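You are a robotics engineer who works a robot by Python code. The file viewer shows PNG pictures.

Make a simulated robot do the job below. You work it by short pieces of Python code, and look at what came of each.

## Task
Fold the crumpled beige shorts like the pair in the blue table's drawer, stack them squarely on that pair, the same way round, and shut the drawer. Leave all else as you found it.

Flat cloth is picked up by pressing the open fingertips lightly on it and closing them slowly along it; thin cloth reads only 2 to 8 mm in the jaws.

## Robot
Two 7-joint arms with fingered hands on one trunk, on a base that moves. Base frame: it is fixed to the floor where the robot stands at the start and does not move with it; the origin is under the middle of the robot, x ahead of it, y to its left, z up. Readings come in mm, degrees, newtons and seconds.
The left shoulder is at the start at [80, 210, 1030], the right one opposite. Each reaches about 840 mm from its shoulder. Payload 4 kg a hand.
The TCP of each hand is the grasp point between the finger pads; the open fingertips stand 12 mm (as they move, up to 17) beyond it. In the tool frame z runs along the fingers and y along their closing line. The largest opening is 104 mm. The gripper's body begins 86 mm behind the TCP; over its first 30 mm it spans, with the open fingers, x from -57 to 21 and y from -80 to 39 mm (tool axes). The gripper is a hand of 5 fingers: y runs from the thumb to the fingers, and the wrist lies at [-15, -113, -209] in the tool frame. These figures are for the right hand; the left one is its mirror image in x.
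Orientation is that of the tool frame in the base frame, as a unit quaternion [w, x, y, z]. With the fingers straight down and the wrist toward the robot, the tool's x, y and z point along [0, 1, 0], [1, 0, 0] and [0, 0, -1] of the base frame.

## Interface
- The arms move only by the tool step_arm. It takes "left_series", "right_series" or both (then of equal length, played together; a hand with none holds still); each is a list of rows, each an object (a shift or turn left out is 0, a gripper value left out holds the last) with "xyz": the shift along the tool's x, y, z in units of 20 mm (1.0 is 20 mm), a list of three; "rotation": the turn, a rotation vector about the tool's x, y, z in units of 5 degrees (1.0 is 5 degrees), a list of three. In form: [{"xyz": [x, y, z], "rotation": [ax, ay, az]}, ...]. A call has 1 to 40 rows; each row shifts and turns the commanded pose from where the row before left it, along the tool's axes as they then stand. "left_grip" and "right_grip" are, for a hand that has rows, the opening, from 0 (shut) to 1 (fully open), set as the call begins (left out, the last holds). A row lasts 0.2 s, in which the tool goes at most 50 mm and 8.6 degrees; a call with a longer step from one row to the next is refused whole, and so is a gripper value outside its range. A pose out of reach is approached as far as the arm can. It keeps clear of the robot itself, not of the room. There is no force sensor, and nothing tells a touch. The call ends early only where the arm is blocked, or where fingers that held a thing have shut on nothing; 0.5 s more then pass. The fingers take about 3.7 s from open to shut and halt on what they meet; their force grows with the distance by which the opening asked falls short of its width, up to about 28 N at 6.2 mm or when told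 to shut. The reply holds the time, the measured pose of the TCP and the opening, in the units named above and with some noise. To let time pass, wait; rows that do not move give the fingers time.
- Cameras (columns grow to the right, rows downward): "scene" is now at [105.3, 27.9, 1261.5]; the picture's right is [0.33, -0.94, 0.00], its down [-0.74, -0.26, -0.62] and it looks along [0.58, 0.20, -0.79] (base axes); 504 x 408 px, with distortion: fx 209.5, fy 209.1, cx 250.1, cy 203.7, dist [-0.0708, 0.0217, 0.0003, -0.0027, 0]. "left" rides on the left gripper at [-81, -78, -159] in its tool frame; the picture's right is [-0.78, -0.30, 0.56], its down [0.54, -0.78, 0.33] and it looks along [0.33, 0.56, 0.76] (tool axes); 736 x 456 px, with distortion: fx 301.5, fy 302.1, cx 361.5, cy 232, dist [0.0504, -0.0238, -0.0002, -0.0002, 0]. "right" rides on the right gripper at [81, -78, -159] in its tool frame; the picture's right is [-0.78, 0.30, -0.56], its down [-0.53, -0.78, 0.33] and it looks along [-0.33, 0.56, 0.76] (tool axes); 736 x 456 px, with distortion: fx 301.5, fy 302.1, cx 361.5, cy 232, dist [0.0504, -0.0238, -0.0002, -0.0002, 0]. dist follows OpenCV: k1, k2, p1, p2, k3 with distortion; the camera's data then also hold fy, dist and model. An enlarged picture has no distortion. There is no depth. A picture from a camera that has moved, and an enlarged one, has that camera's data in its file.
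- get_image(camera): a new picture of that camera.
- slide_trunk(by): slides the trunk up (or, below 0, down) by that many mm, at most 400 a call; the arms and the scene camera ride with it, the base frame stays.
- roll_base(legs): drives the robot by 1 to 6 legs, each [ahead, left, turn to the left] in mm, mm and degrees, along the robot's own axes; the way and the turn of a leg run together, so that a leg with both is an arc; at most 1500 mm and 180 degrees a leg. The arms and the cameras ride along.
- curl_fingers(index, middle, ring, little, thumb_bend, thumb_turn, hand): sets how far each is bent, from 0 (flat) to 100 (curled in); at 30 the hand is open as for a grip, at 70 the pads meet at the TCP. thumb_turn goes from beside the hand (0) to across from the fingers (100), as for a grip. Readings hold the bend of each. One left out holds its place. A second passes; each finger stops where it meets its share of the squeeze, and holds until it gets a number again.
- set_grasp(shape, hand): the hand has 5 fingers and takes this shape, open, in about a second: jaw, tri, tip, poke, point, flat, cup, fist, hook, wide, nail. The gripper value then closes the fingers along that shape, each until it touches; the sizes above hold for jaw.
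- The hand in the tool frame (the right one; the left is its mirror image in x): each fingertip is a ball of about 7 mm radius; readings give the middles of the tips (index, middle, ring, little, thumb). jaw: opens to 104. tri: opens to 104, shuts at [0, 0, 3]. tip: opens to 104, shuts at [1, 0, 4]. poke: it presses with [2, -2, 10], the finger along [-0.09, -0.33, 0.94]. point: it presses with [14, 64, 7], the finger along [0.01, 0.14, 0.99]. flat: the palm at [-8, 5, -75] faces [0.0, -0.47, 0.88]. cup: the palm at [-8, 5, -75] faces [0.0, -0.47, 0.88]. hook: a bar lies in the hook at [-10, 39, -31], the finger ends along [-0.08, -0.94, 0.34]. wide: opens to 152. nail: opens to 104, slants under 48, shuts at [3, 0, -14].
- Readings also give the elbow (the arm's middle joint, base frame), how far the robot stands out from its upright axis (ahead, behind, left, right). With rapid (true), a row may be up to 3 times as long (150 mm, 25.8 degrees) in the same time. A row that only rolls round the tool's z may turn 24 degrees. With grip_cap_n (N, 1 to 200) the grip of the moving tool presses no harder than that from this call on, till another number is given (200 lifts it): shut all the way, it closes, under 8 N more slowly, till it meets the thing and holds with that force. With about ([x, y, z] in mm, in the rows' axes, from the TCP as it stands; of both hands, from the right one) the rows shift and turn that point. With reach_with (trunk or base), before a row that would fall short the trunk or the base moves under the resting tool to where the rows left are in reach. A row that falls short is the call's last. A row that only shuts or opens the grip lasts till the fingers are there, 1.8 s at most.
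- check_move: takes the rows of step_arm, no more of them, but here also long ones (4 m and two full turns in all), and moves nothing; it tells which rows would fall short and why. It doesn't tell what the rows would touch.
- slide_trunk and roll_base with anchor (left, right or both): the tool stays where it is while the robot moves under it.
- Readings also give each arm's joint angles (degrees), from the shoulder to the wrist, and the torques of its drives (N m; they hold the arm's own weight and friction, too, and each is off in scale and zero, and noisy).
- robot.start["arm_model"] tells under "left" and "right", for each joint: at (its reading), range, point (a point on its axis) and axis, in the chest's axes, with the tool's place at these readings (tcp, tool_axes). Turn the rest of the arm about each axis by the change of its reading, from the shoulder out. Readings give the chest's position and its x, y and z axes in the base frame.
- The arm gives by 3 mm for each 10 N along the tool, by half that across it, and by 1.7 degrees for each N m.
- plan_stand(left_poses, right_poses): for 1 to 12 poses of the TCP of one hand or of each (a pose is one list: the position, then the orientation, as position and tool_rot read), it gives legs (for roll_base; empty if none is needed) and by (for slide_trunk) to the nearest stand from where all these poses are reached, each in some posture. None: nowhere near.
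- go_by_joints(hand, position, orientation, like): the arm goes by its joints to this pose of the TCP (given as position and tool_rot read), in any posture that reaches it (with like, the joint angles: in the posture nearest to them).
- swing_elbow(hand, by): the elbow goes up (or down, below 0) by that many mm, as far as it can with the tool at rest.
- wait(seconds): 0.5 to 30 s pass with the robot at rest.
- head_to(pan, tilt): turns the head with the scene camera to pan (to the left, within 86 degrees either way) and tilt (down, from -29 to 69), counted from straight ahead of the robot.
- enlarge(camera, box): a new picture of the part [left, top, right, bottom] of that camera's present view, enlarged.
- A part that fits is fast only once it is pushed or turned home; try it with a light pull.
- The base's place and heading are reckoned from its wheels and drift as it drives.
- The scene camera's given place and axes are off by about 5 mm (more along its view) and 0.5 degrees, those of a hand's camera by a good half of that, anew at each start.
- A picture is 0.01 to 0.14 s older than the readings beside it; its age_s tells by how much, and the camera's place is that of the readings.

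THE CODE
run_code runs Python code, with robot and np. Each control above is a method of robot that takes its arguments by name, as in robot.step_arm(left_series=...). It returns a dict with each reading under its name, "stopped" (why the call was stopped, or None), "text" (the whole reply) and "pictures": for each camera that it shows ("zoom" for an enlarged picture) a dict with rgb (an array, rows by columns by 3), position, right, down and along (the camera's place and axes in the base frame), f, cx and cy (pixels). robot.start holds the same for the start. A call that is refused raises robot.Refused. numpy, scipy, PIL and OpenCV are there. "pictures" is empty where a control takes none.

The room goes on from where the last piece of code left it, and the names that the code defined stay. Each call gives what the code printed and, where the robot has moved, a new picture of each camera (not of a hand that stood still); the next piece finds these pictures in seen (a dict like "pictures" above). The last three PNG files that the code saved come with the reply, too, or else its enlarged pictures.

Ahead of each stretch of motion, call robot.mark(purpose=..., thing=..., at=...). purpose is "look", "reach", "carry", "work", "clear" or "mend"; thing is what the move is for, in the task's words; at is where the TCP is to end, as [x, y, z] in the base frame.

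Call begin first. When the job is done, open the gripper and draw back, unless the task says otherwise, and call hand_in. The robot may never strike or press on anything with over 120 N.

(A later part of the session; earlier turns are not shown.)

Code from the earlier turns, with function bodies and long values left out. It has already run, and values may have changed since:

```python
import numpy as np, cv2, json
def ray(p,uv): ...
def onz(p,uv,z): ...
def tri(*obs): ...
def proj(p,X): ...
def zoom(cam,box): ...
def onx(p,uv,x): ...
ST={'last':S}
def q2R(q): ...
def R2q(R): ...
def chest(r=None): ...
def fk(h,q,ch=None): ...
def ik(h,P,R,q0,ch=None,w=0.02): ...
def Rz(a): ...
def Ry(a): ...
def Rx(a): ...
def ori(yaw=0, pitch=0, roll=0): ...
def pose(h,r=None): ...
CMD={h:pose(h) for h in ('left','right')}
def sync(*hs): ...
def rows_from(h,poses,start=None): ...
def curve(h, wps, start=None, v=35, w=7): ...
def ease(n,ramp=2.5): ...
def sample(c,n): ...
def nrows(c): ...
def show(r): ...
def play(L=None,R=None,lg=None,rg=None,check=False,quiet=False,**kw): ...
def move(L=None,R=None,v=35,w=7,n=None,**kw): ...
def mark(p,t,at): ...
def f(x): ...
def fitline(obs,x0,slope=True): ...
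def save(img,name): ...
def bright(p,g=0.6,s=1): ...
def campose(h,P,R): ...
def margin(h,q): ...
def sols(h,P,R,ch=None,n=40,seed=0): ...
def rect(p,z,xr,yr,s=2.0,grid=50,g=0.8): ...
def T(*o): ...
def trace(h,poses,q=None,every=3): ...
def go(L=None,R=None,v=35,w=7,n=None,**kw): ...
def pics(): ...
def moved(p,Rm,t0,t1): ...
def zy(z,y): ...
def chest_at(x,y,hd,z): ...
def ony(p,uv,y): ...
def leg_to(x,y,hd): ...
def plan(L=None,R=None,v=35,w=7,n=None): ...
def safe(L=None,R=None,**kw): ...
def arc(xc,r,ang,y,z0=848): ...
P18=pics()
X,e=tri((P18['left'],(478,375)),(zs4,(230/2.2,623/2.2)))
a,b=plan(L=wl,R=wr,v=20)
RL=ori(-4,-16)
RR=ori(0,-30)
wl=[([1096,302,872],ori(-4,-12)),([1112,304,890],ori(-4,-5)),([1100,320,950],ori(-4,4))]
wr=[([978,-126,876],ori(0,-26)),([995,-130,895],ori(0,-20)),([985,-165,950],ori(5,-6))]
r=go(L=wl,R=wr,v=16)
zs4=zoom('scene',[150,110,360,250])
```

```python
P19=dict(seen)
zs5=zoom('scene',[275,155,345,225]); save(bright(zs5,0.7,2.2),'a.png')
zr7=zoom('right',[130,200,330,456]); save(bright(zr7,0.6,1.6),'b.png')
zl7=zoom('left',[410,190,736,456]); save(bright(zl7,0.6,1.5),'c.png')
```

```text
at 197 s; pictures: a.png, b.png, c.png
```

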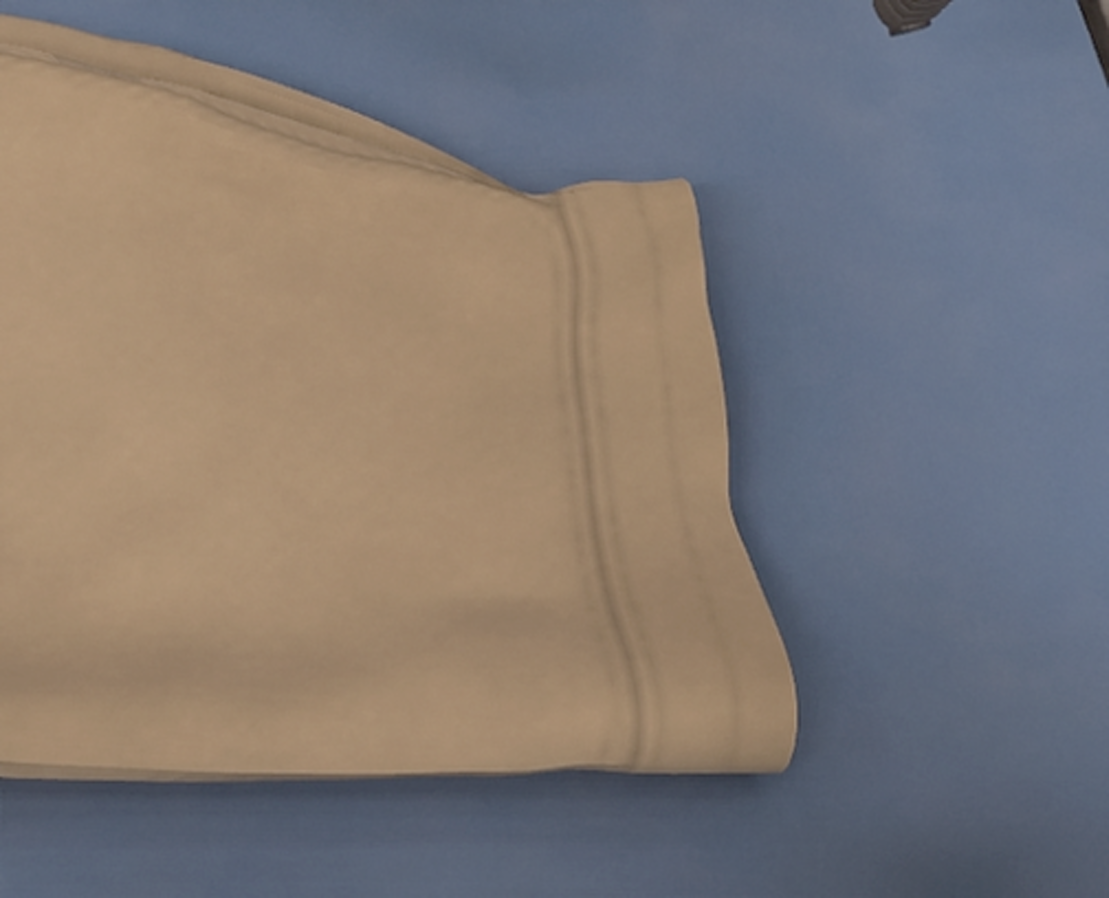

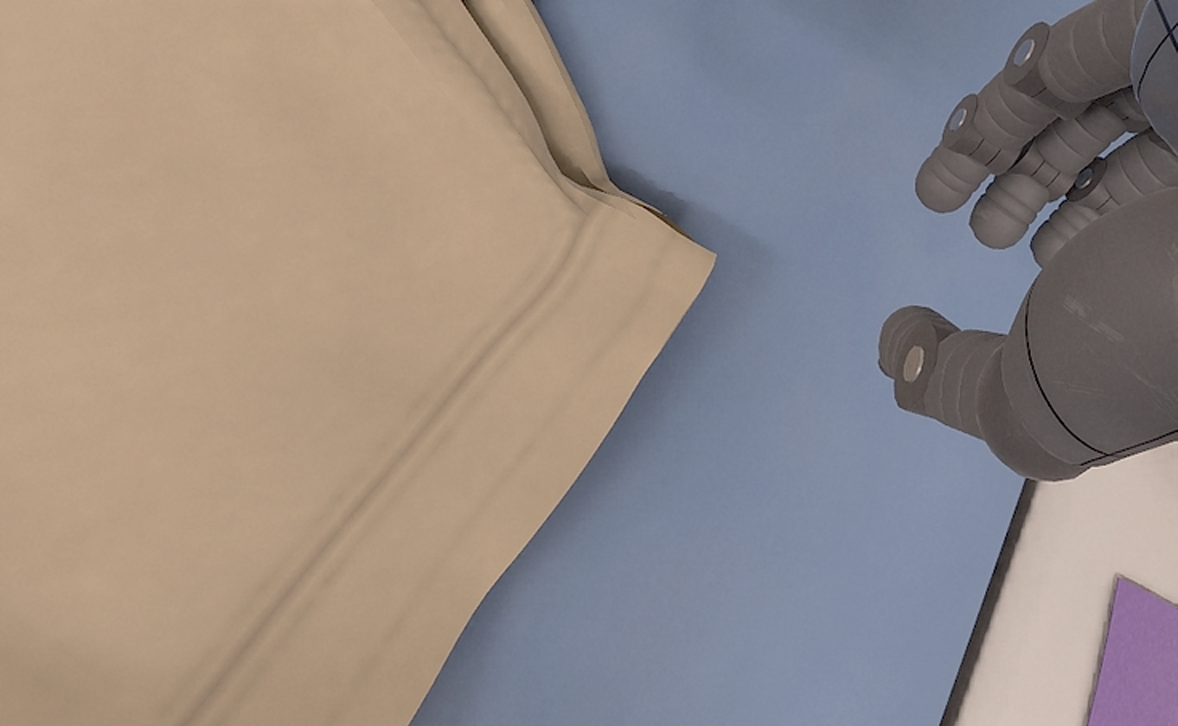

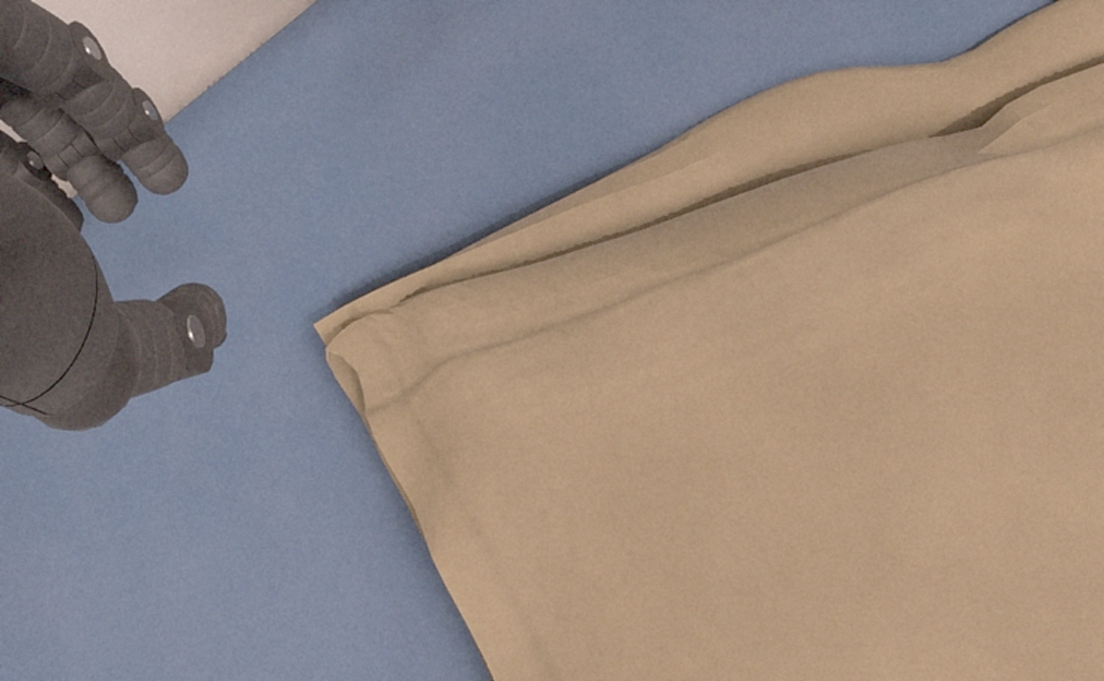

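```python
print('top corner',T((zs5,(688,180),2.2),(zr7,(716,256),1.6)))
print('poster',[onz(P19['scene'],uv,z) for uv in [(370,163)] for z in (780,820)], tri((P19['scene'],(379,178)),(P19['right'],(416,403))))
RLg=ori(-25,40); RRg=ori(85,45)
preL=np.array([760,-108,895.]); preR=np.array([885,-205,895.])
wl=[([960,150,1000],ori(-15,18)),([790,-50,950],ori(-23,35)),(preL,RLg)]
wr=[([960,-200,965],ori(35,10)),([905,-215,930],ori(72,36)),(preR,RRg)]
a,b=plan(L=wl,R=wr,v=35)
trace('left',a,every=4); trace('right',b,every=6)
```

```text
top corner (array([ 977.1, -144.6,  858.9]), [3.7, 3.7])
poster [array([1076.8, -403.2,  780. ]), array([1041.6, -372.7,  820. ])] (array([ 974.5, -387.1,  799.8]), [12.2, 12.2])
   [1096.1  315.3  952.5] [ 30.  71. -72.  57.  49. -55.  23.] e 0.0 elb [ 701.  473. 1123.] wr [ 968.  340. 1152.]
   [1024.4  227.5  988.7] [ 35.  66. -75.  85.  36. -62.  39.] e 0.0 elb [ 680.  487. 1102.] wr [ 876.  270. 1171.]
   [939.9 126.7 999.2] [ 30.  59. -80. 104.  17. -69.  54.] e 0.0 elb [ 677.  461. 1069.] wr [ 773.  190. 1157.]
   [851.7  29.9 980.4] [ 17.  49. -90. 111.  -9. -77.  68.] e 0.0 elb [ 677.  401. 1029.] wr [ 670.  112. 1112.]
   [778.6 -69.7 936.6] [ -5.  42. -94.  98. -31. -81.  84.] e 0.0 elb [ 669.  318. 1004.] wr [ 587.   31. 1037.]
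   [ 760. -108.  895.] [-15.  40. -94.  86. -38. -80.  93.] e 0.0 elb [658. 285. 996.] wr [566.  -1. 982.]
   [ 984.6 -166.3  951. ] [ 36.  50. -40.  79.  31. -86.   3.] e 0.0 elb [ 639. -243. 1019.] wr [ 894. -191. 1170.]
   [ 965.  -196.4  964.7] [ 47.  45. -35.  82.  53. -81. -32.] e 0.0 elb [ 597. -259. 1001.] wr [ 853. -281. 1157.]
   [ 929.7 -211.7  951. ] [ 52.  44. -27.  65.  81. -92. -72.] e 0.0 elb [ 583. -263.  997.] wr [ 842. -384. 1091.]
   [ 886.5 -206.   898. ] [  45.   56.  -34.   20.  101. -113. -113.] e 0.0 elb [ 630. -281. 1042.] wr [ 878. -434.  968.]
   [ 885. -205.  895.] [  45.   57.  -42.   16.  108. -113. -116.] e 0.0 elb [ 633. -287. 1051.] wr [ 880. -434.  963.]
at 197 s; pictures: none, as the robot has not moved
```

```python
RRg=ori(58,45); preR=np.array([885,-205,890.])
wr=[([960,-200,960],ori(25,10)),([905,-215,925],ori(50,36)),(preR,RRg)]
a,b=plan(L=wl,R=wr,v=35)
trace('right',b,every=100)
mark('reach','waistband of the beige shorts',[800,-128,858])
r=safe(a,b,lg=0.55,rg=0.45)
zl7=zoom('left',[300,150,560,400]); save(bright(zl7,0.6,1.5),'a.png')
zr7=zoom('right',[130,130,400,400]); save(bright(zr7,0.6,1.6),'b.png')
```

```text
[ 984.6 -166.3  950.8] [ 36.  50. -40.  79.  31. -86.   3.] e 0.0 elb [ 639. -243. 1019.] wr [ 894. -190. 1170.]
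   [ 885. -205.  890.] [ 58.  31. -25.  57.  94. -95. -95.] e 0.0 elb [ 536. -227.  959.] wr [ 777. -407.  958.]
t 201.9 stopped None base [385.2, 108.5, 0.2] chest [388.6, 104.2, 1227.4]
  left [ 760.1 -108.5  894.8] err [ 0.1 -0.5 -0.2] ang 0.2 gap 57.5 q [-15.  40. -95.  86. -37. -80.  94.] elb [659.0, 284.0, 1000.0]
  right [ 884.8 -205.4  890.5] err [-0.2 -0.4  0.5] ang 0.2 gap 45.8 q [ 59.  31. -25.  58.  94. -95. -95.] elb [533.0, -226.0, 961.0]
at 202 s; pictures: scene, right, left, a.png, b.png
```

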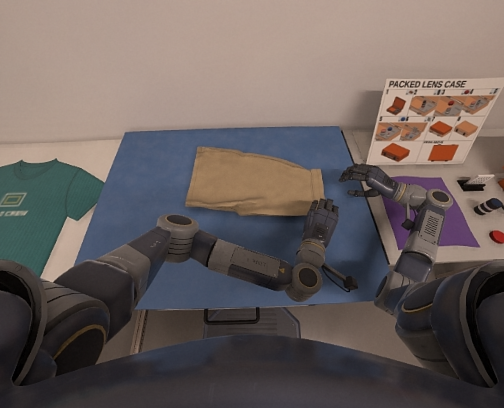

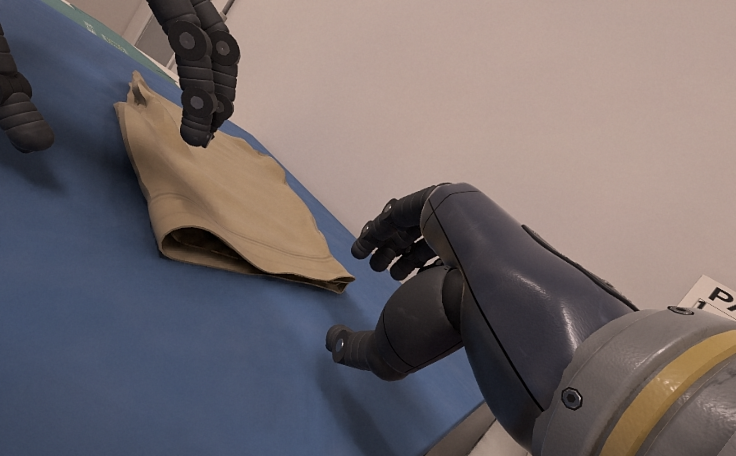

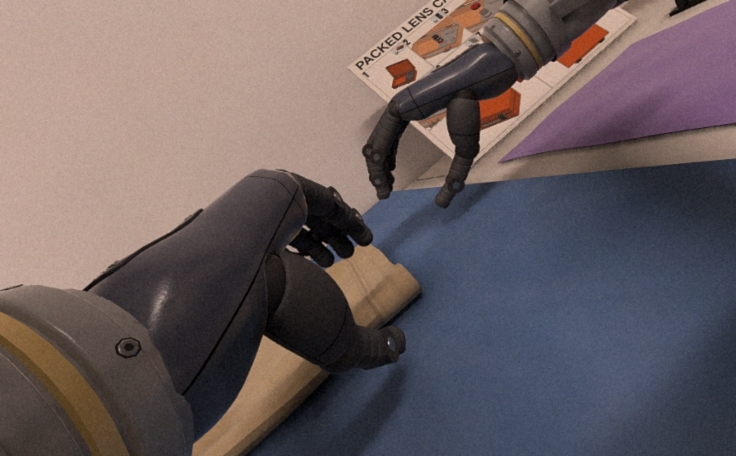

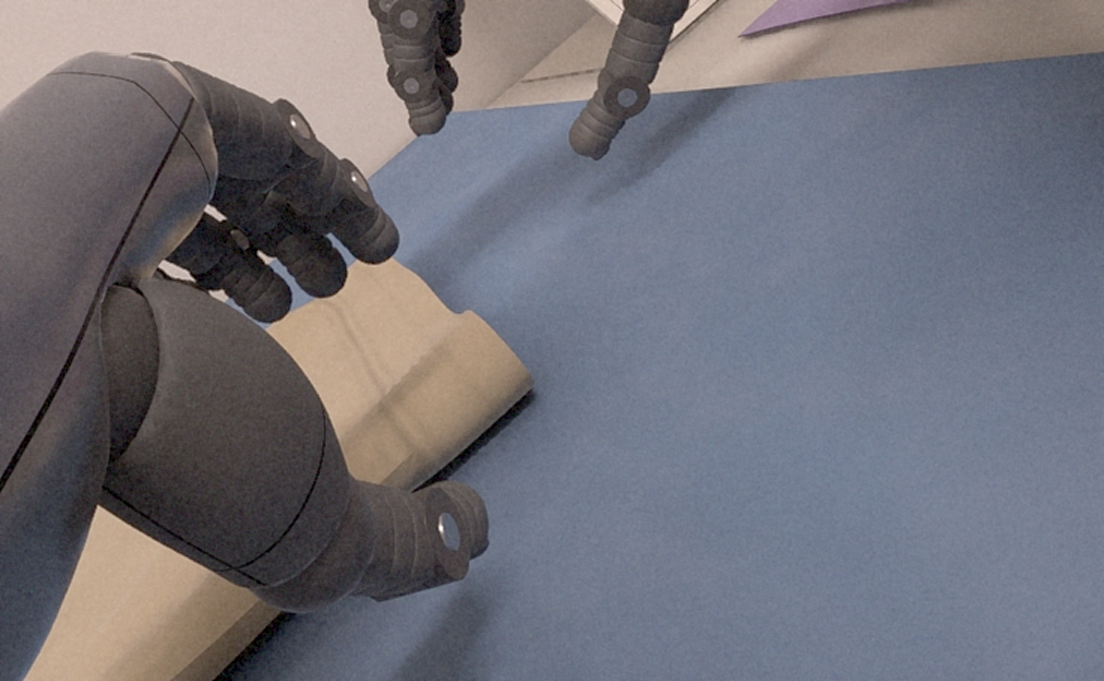

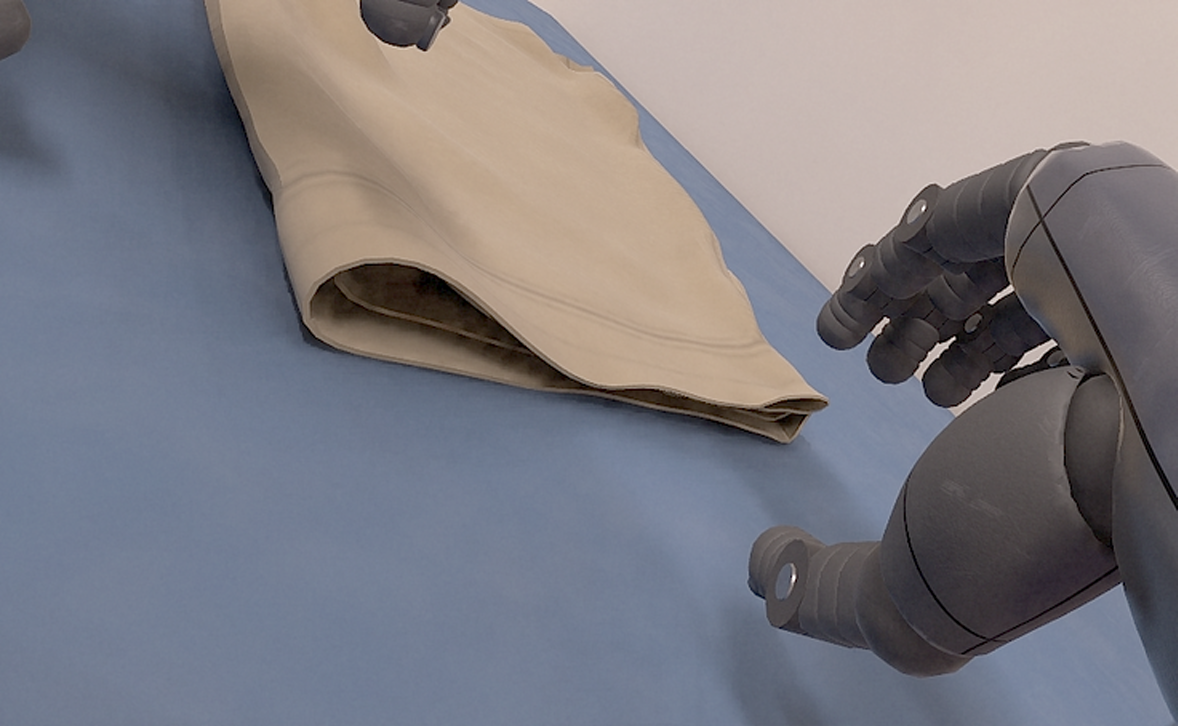

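```python
E,e=T((zl7,(533,383),1.5),(zr7,(306,315),1.6)); print('loop end',E,e)
print('loop top',T((zl7,(470,311),1.5),(zr7,(400,260),1.6)))
print('bottom corner',onz(zr7,(790/1.6,442/1.6),840),'bottom mid',onz(zr7,(540/1.6,390/1.6),840),'loop foot',onz(zr7,(340/1.6,348/1.6),840))
print('inner loop',ony(zr7,(337/1.6,285/1.6),-130),ony(zr7,(337/1.6,285/1.6),-140))
def scoop(R,th0,th1,h0,n=None,h1=8.5):
    # TCP rows that keep the thumb tip on a line while the jaws close from half-opening h0
    n=n or int(np.ceil((h0-h1)/2.75))
    out=[]
    for i in range(n+1):
        t=i/n; h=h0+(h1-h0)*t
        out.append((np.array(th0)+(np.array(th1)-np.array(th0))*t+h*R[:,1]-3*R[:,2],R))
    return out
```

```text
loop end [ 799.8 -140.4  846.8] [1.0, 1.0]
loop top (array([ 810.4, -141.5,  869. ]), [2.1, 2.1])
bottom corner [ 976.4 -137.5  840. ] bottom mid [ 864.1 -137.8  840. ] loop foot [ 811.4 -137.9  840. ]
inner loop [ 806.9 -130.   850.8] [ 802.3 -140.   856.3]
at 202 s; pictures: none, as the robot has not moved
```

```python
RLg=ori(-22,31)
rows=scoop(RLg,[786,-108,847],[811,-116,847],35.5)
print(rows[0][0],rows[-1][0])
mark('reach','waistband of the beige shorts (centre fold)',rows[-1][0])
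r=go(L=[(rows[0][0]+[-14,4,10],RLg),rows[0]],v=16,quiet=True); print(r['left_position'],r['left_fingertips'])
r=play(L=[rows[0]]+rows[1:]+[rows[-1]]*2,lg=0)
print(r['left_fingertips'],r['left_bend'])
zl7=zoom('left',[300,190,520,390]); save(bright(zl7,0.6,1.5),'a.png')
zr7=zoom('right',[120,130,390,340]); save(bright(zr7,0.6,1.6),'b.png')
```

```text
[ 812.8 -118.8  867.9] [ 816.3 -118.2  853.9]
[811.7, -119.0, 870.0] [[-6.4, 34.9, 3.6], [10.7, 34.7, 4.8], [28.2, 36.2, 0.5], [43.4, 38.6, -12.2], [0.1, -34.5, 3.1]]
t 209.4 stopped None base [385.2, 108.5, 0.2] chest [387.9, 104.4, 1228.0]
  left [ 815.4 -118.8  857.7] err [-0.9 -0.6  3.8] ang 0.4 gap 0.0 q [-18.  44. -86.  74. -26. -70.  92.] elb [668.0, 271.0, 1011.0]
  right [ 884.7 -205.3  890.5] err [-0.3 -0.3  0.5] ang 0.2 gap 45.8 q [ 58.  31. -25.  57.  94. -95. -95.] elb [533.0, -226.0, 961.0]
[[-6.1, 5.4, 4.7], [9.5, 3.2, 6.2], [27.9, -0.4, 0.2], [43.1, 2.1, -11.9], [-2.2, -8.4, 4.0]] [69.0, 70.0, 72.0, 72.0, 70.0, 100.0]
at 210 s; pictures: scene, left, a.png, b.png
```

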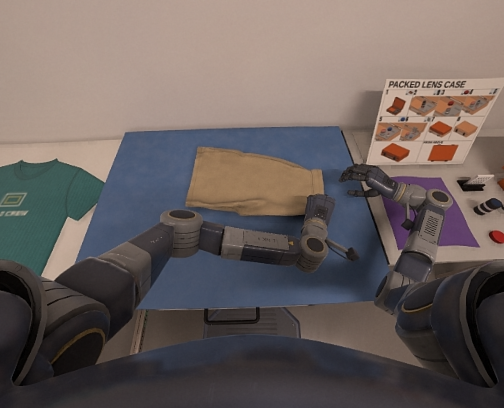

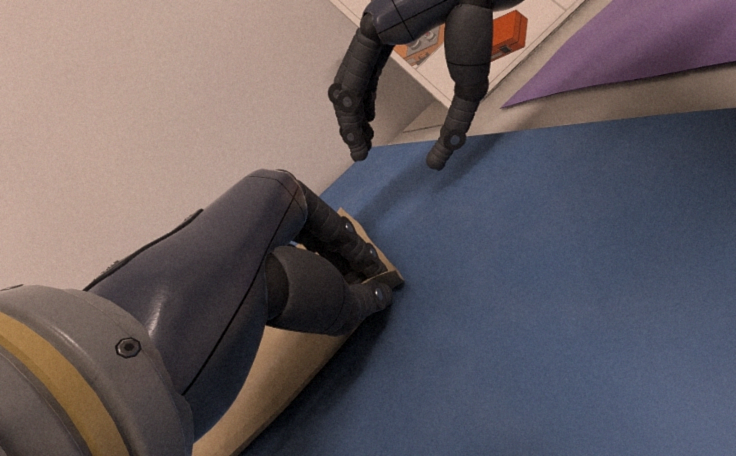

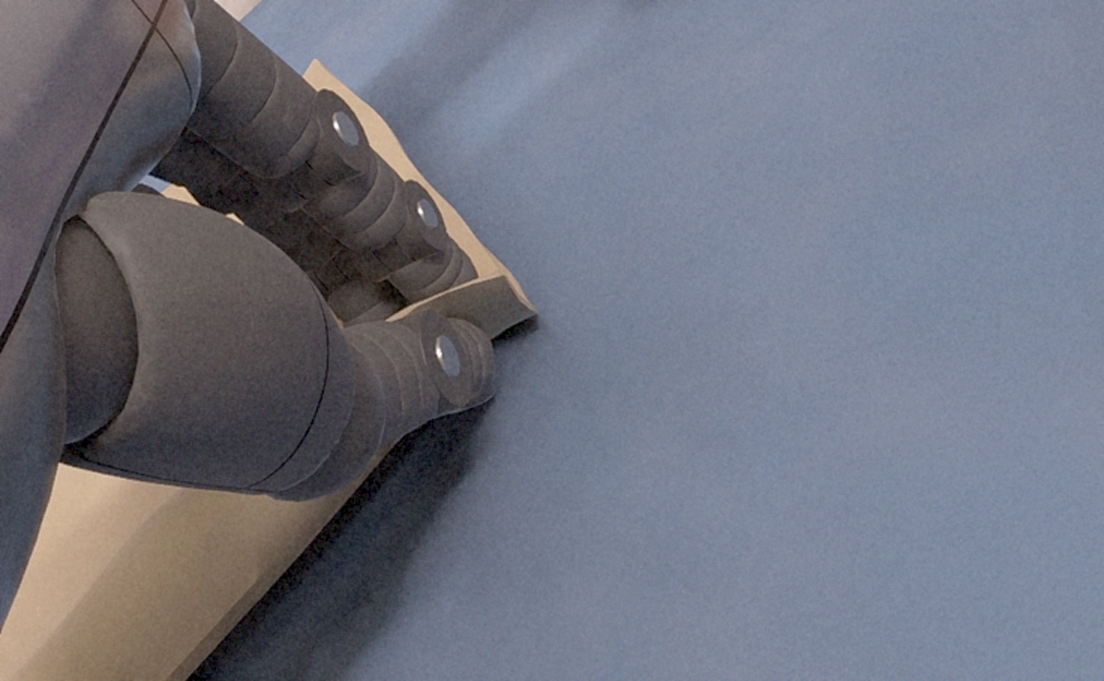

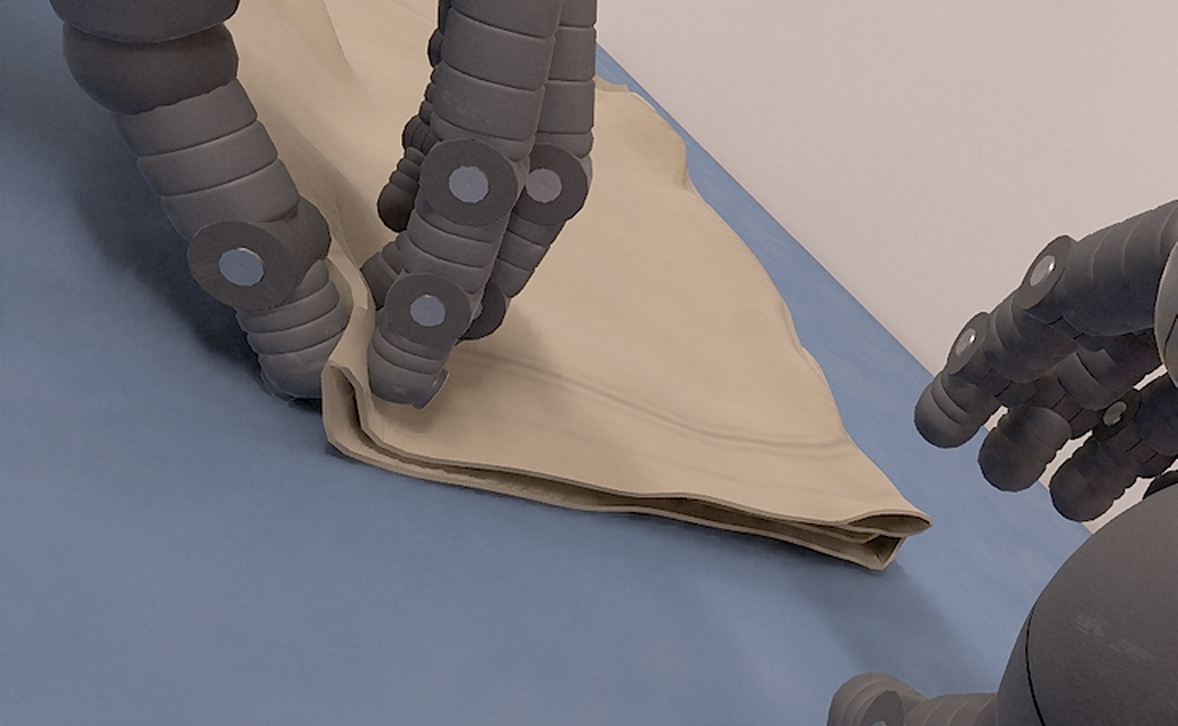

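```python
pL=np.array([826,-110,920.])
mark('work','waistband of the beige shorts (raise)',pL)
r=go(L=[([817,-118,875],RLg),(pL,ori(-20,36))],v=15)
print(r['left_fingertips'],r['left_bend'])
zr7=zoom('right',[120,110,390,340]); save(bright(zr7,0.6,1.6),'b.png')
```

```text
t 211.7 stopped None base [385.2, 108.5, 0.2] chest [388.9, 104.2, 1227.0]
  left [ 825.6 -109.9  920.4] err [-0.4  0.1  0.4] ang 0.2 gap 0.0 q [-16.  47. -86.  82. -27. -77.  88.] elb [679.0, 276.0, 1020.0]
  right [ 885.4 -205.4  890.4] err [ 0.4 -0.4  0.4] ang 0.2 gap 45.8 q [ 59.  31. -25.  58.  94. -95. -95.] elb [533.0, -226.0, 960.0]
[[-6.1, 5.4, 4.7], [9.5, 3.2, 6.2], [27.9, -0.4, 0.2], [43.1, 2.1, -11.9], [-2.2, -8.4, 4.0]] [69.0, 70.0, 72.0, 72.0, 70.0, 100.0]
at 212 s; pictures: scene, left, b.png
```

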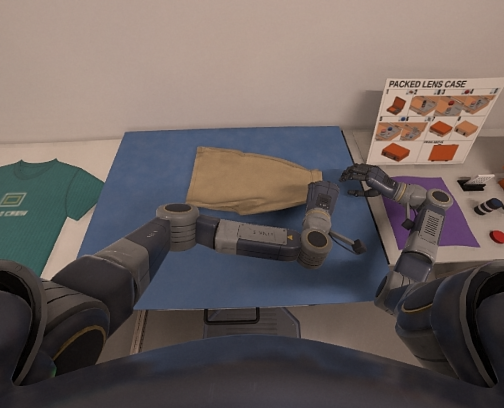

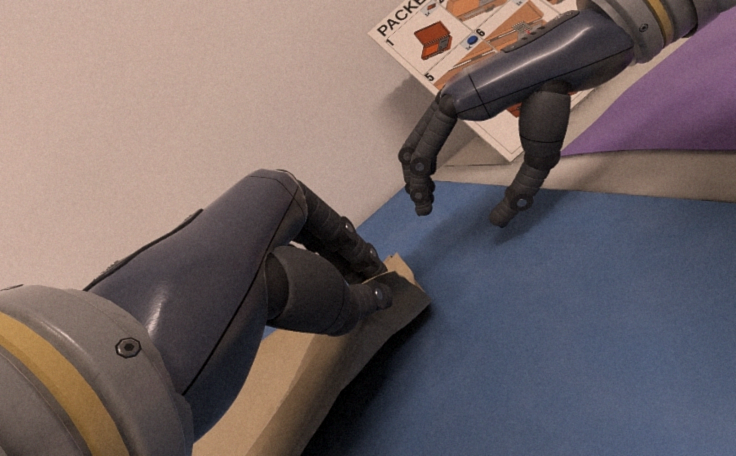

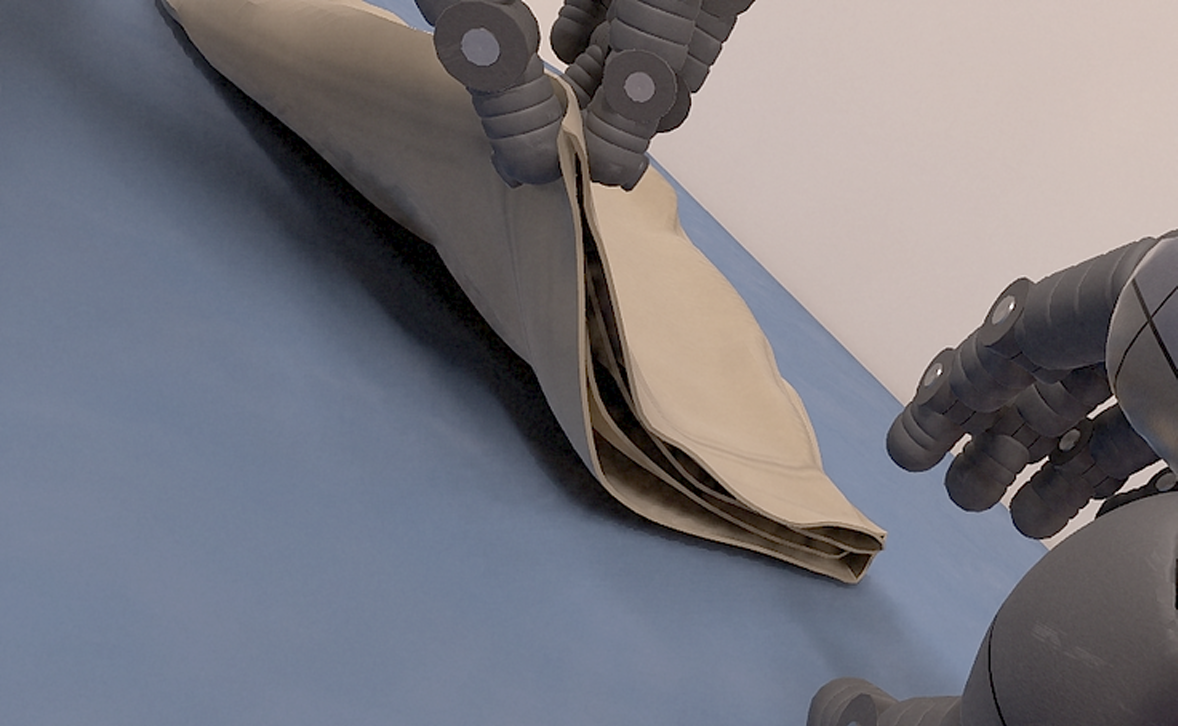

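```python
for uv in [(578,250),(582,380),(590,450),(605,490),(640,520),(750,550),(855,582),(885,545),(650,430),(750,510)]:
    print(uv,[ony(zr7,(uv[0]/1.6,uv[1]/1.6),y) for y in (-138,-128)])
print(onz(zr7,(750/1.6,550/1.6),842),onz(zr7,(855/1.6,582/1.6),842))
zs5=zoom('scene',[255,150,345,225]); save(bright(zs5,0.7,2.2),'a.png')
```

```text
(578, 250) [array([ 828.9, -138. ,  900.3]), array([ 835. , -128. ,  897.5])]
(582, 380) [array([ 846.9, -138. ,  874.6]), array([ 854.1, -128. ,  870.3])]
(590, 450) [array([ 859.4, -138. ,  859.1]), array([ 867.3, -128. ,  853.8])]
(605, 490) [array([ 869.8, -138. ,  850. ]), array([ 878.3, -128. ,  844.2])]
(640, 520) [array([ 884.5, -138. ,  844.2]), array([ 893.9, -128. ,  838. ])]
(750, 550) [array([ 925.2, -138. ,  842.5]), array([ 937.1, -128. ,  836.3])]
(855, 582) [array([ 977. , -138. ,  839.2]), array([ 991.9, -128. ,  832.8])]
(885, 545) [array([ 977.4, -138. ,  855.1]), array([ 992.4, -128. ,  849.6])]
(650, 430) [array([ 870.2, -138. ,  868.3]), array([ 878.7, -128. ,  863.6])]
(750, 510) [array([ 915. , -138. ,  854.8]), array([ 926.3, -128. ,  849.3])]
[ 926.2 -137.2  842. ] [ 970.6 -142.3  842. ]
at 212 s; pictures: a.png
```

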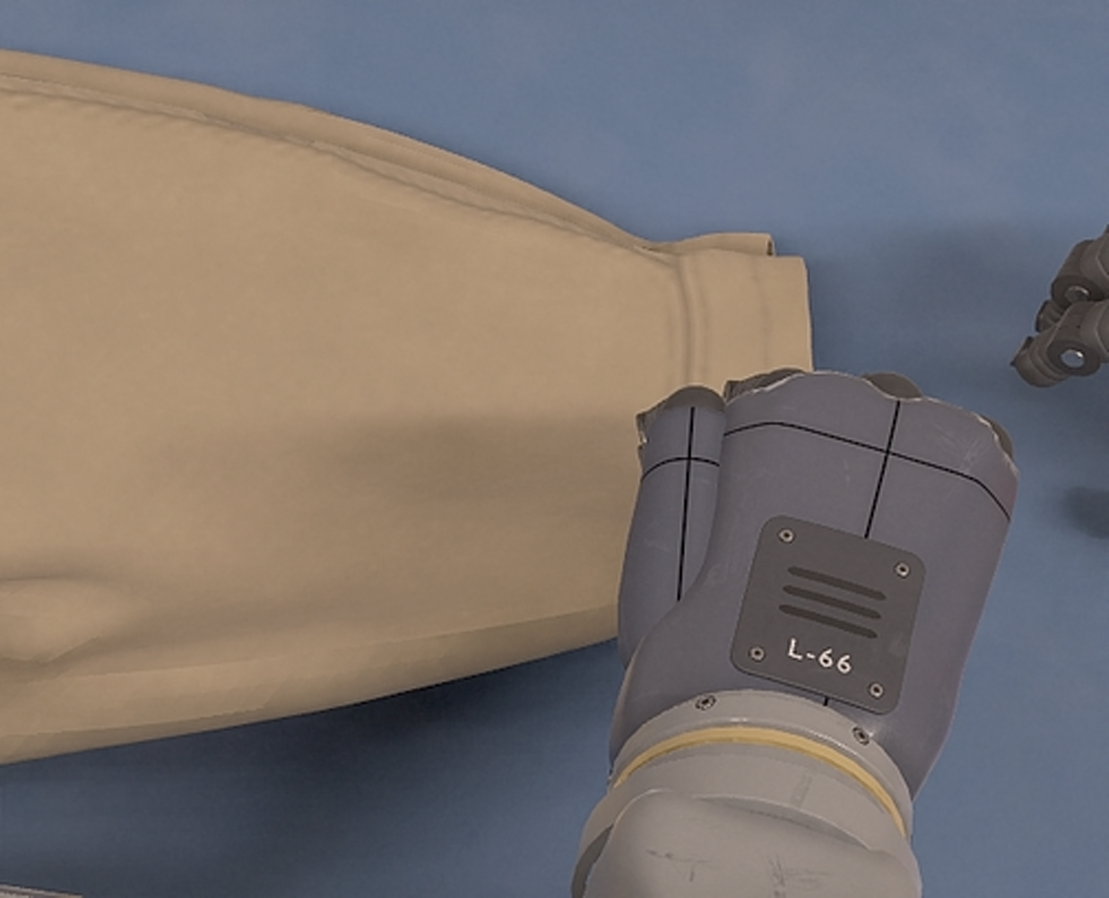

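```python
RLm=zy([0.55,-0.12,-0.83],[0.72,0.42,0.42])
pL=np.array([872,-48,998.])
a,b=plan(L=[([845,-88,960],zy([0.55,-0.17,-0.82],[0.78,0.05,0.5])),(pL,RLm)],v=15,w=5); trace('left',a,every=100)
mark('work','waistband of the beige shorts (raise)',pL)
r=safe(a,None)
zr7=zoom('right',[130,90,400,340]); save(bright(zr7,0.6,1.6),'b.png')
zs5=zoom('scene',[175,130,345,235]); save(bright(zs5,0.7,2.2),'a.png')
```

```text
[ 826.8 -109.2  922. ] [-16.  47. -85.  82. -27. -78.  89.] e 0.0 elb [ 680.  273. 1020.] wr [ 629.  -24. 1025.]
   [872. -48. 998.] [ -26.   52.  -63.   79.  -23. -105.  104.] e 0.0 elb [ 680.  228. 1034.] wr [ 665.  -61. 1115.]
t 214.6 stopped None base [385.2, 108.5, 0.2] chest [389.0, 104.0, 1227.1]
  left [871.5 -48.3 998.6] err [-0.5 -0.3  0.6] ang 0.1 gap 0.0 q [ -27.   51.  -62.   79.  -24. -105.  103.] elb [677.0, 229.0, 1032.0]
  right [ 885.4 -205.4  890.3] err [ 0.4 -0.4  0.3] ang 0.2 gap 45.8 q [ 59.  31. -25.  58.  94. -95. -95.] elb [533.0, -226.0, 960.0]
at 215 s; pictures: scene, left, b.png, a.png
```

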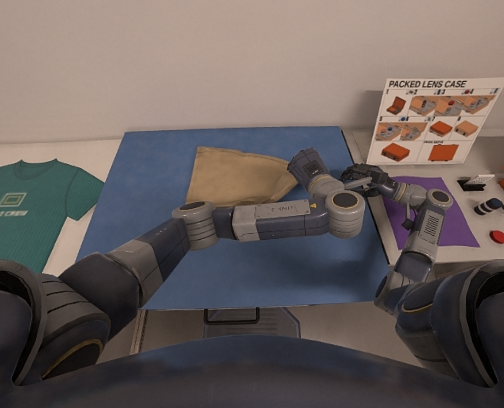

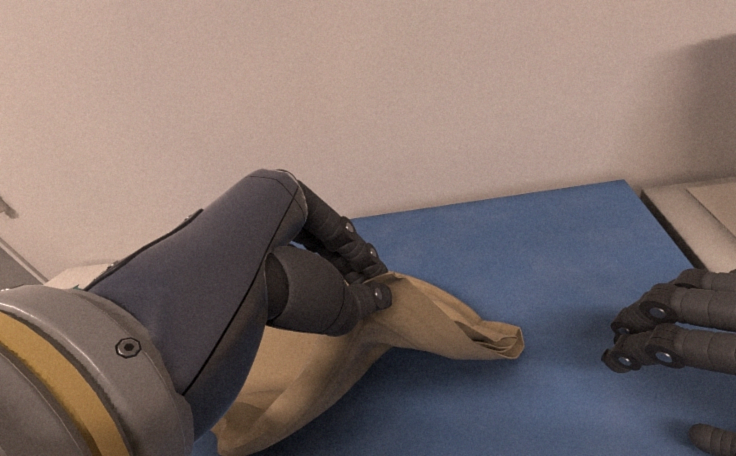

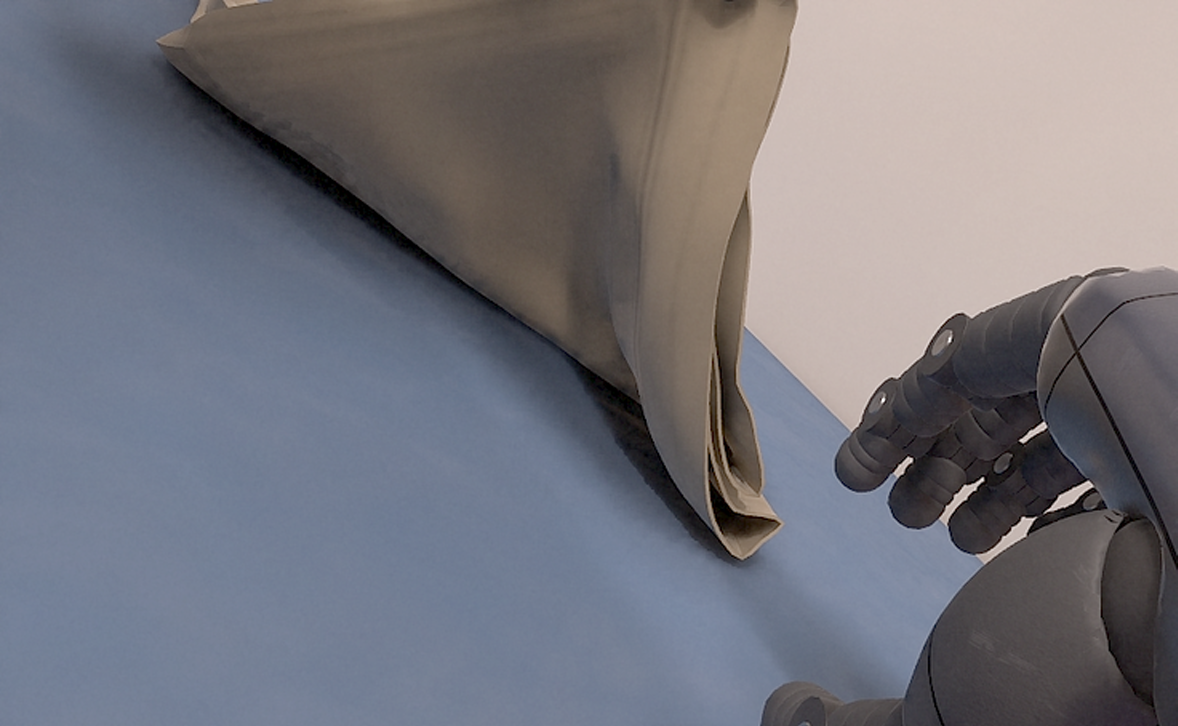

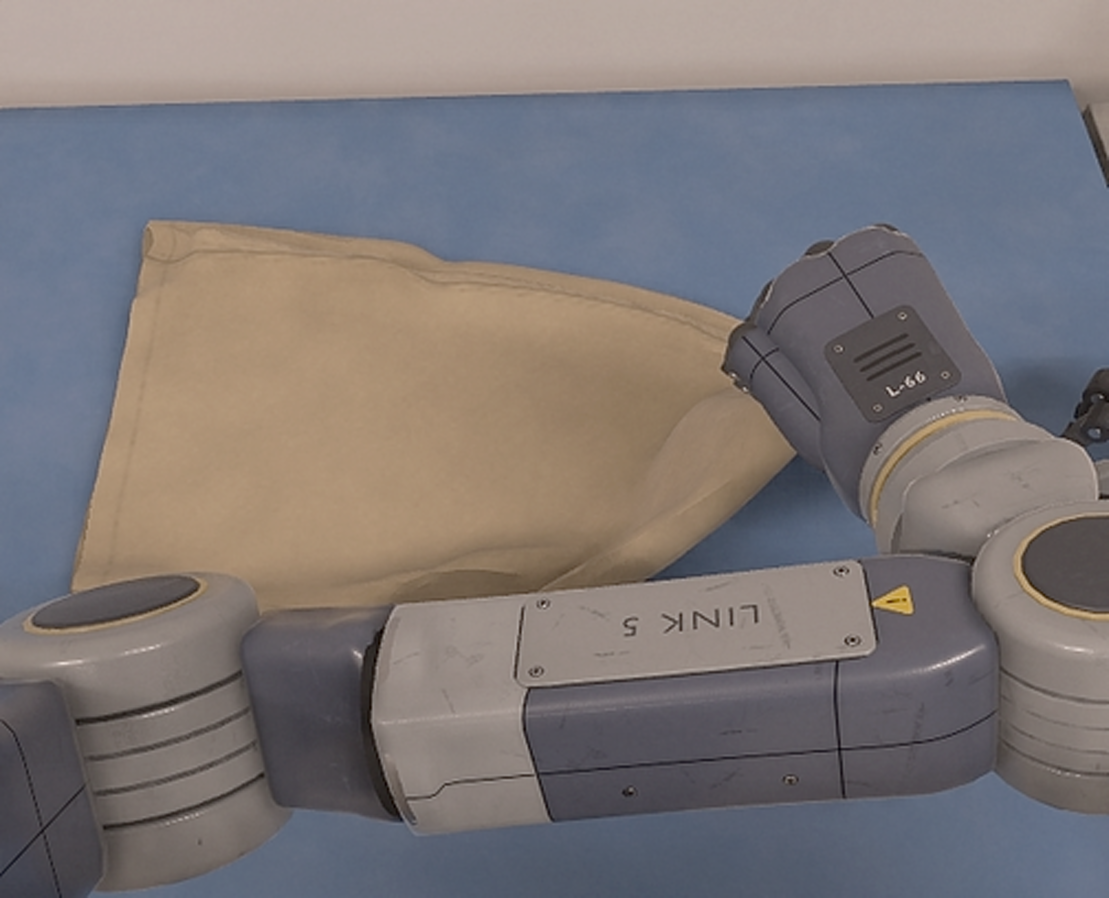

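```python
zl7=zoom('left',[420,270,580,390]); save(bright(zl7,0.6,1.5),'a.png')
```

```text
at 215 s; pictures: a.png
```

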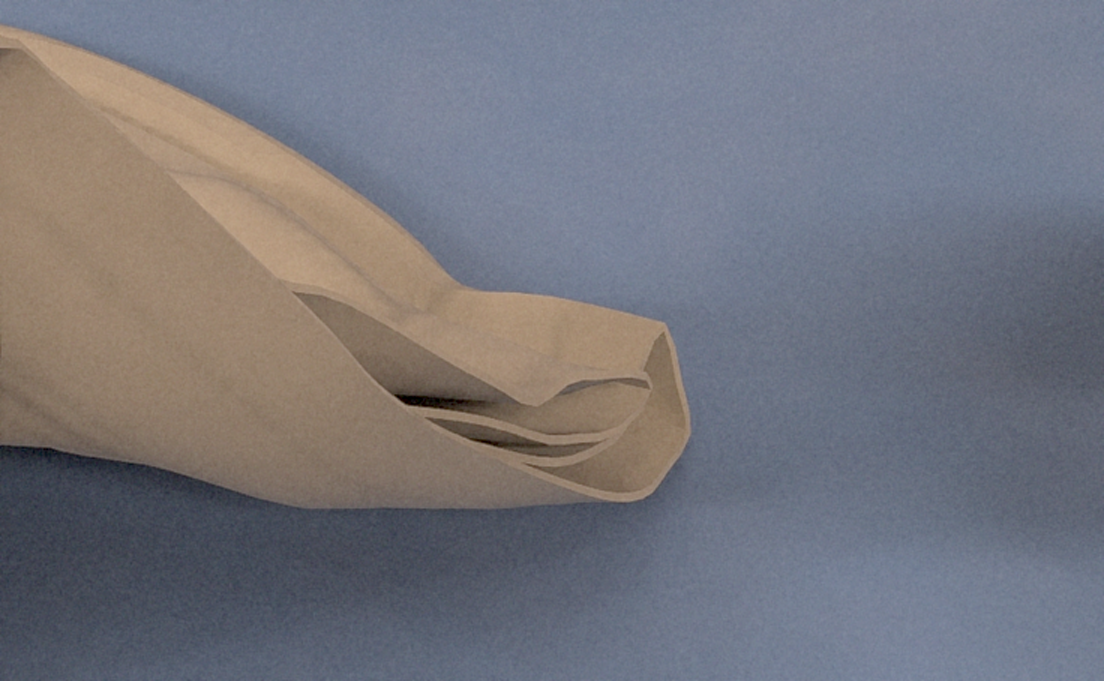

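```python
print('low corner tip',T((zl7,(666,324),1.5),(zr7,(783,522),1.6)))
print('low corner foot',T((zl7,(689,430),1.5),(zr7,(741,559),1.6)))
print('top corner tip',T((zl7,(650,378),1.5),(zr7,(762,497),1.6)))
print('layer4 kink',T((zl7,(535,403),1.5),(zr7,(738,385),1.6)))
print('layer1',T((zl7,(630,500),1.5),(zr7,(707,480),1.6)),T((zl7,(520,463),1.5),(zr7,(712,350),1.6)))
print('band line',T((zl7,(300,505),1.5),(zr7,(645,420),1.6)))
```

```text
low corner tip (array([ 956.5, -128.7,  859.1]), [2.1, 2.1])
low corner foot (array([ 948.3, -130.6,  842.6]), [2.1, 2.1])
top corner tip (array([ 942.2, -126.3,  864.2]), [1.7, 1.7])
layer4 kink (array([ 916.7, -112.4,  891.1]), [1.4, 1.4])
layer1 (array([ 921.3, -122.3,  862.1]), [1.9, 1.9]) (array([ 901.9, -110.8,  897.1]), [1.9, 1.9])
band line (array([924.3, -74. , 853.4]), [1.7, 1.7])
at 215 s; pictures: none, as the robot has not moved
```

```python
RRg=zy([0.25,0.72,-0.65],[0.72,0.3,0.62]); G=np.array([925,-100,873.])
print(P19['left']['position'], robot.get_image(camera='left')['pictures']['left']['position'], G+RRg@[81,-78,-159])
a,b=plan(R=[([916,-155,879],RRg),(G,RRg)],v=16); trace('right',b,every=100)
mark('reach','waistband of the beige shorts (side corners)',G)
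r=safe(None,b,rg=0.42)
zr7=zoom('right',[230,170,450,380]); save(bright(zr7,0.6,1.6),'b.png')
zl7=zoom('left',[400,240,620,420]); save(bright(zl7,0.6,1.5),'a.png')
```

```text
[1005.8  245.3 1103.2] [ 749.4 -136.1 1121.3] [ 776.8 -187.6  964. ]
   [ 886.8 -203.2  889.4] [ 58.  31. -25.  57.  94. -94. -94.] e 0.0 elb [ 535. -228.  959.] wr [ 778. -405.  957.]
   [ 925. -100.  873.] [ 48.  21. -27.  66.  92. -72. -66.] e 0.0 elb [ 522. -180.  940.] wr [ 800. -295.  932.]
t 217.1 stopped None base [385.2, 108.5, 0.2] chest [389.1, 104.3, 1227.7]
  left [871.6 -48.2 998.6] err [-0.4 -0.2  0.6] ang 0.2 gap 0.0 q [ -27.   51.  -62.   79.  -24. -105.  103.] elb [677.0, 229.0, 1033.0]
  right [ 925.4 -100.1  873.6] err [ 0.4 -0.1  0.6] ang 0.2 gap 43.9 q [ 49.  21. -28.  66.  92. -72. -66.] elb [520.0, -178.0, 941.0]
at 217 s; pictures: scene, right, b.png, a.png
```

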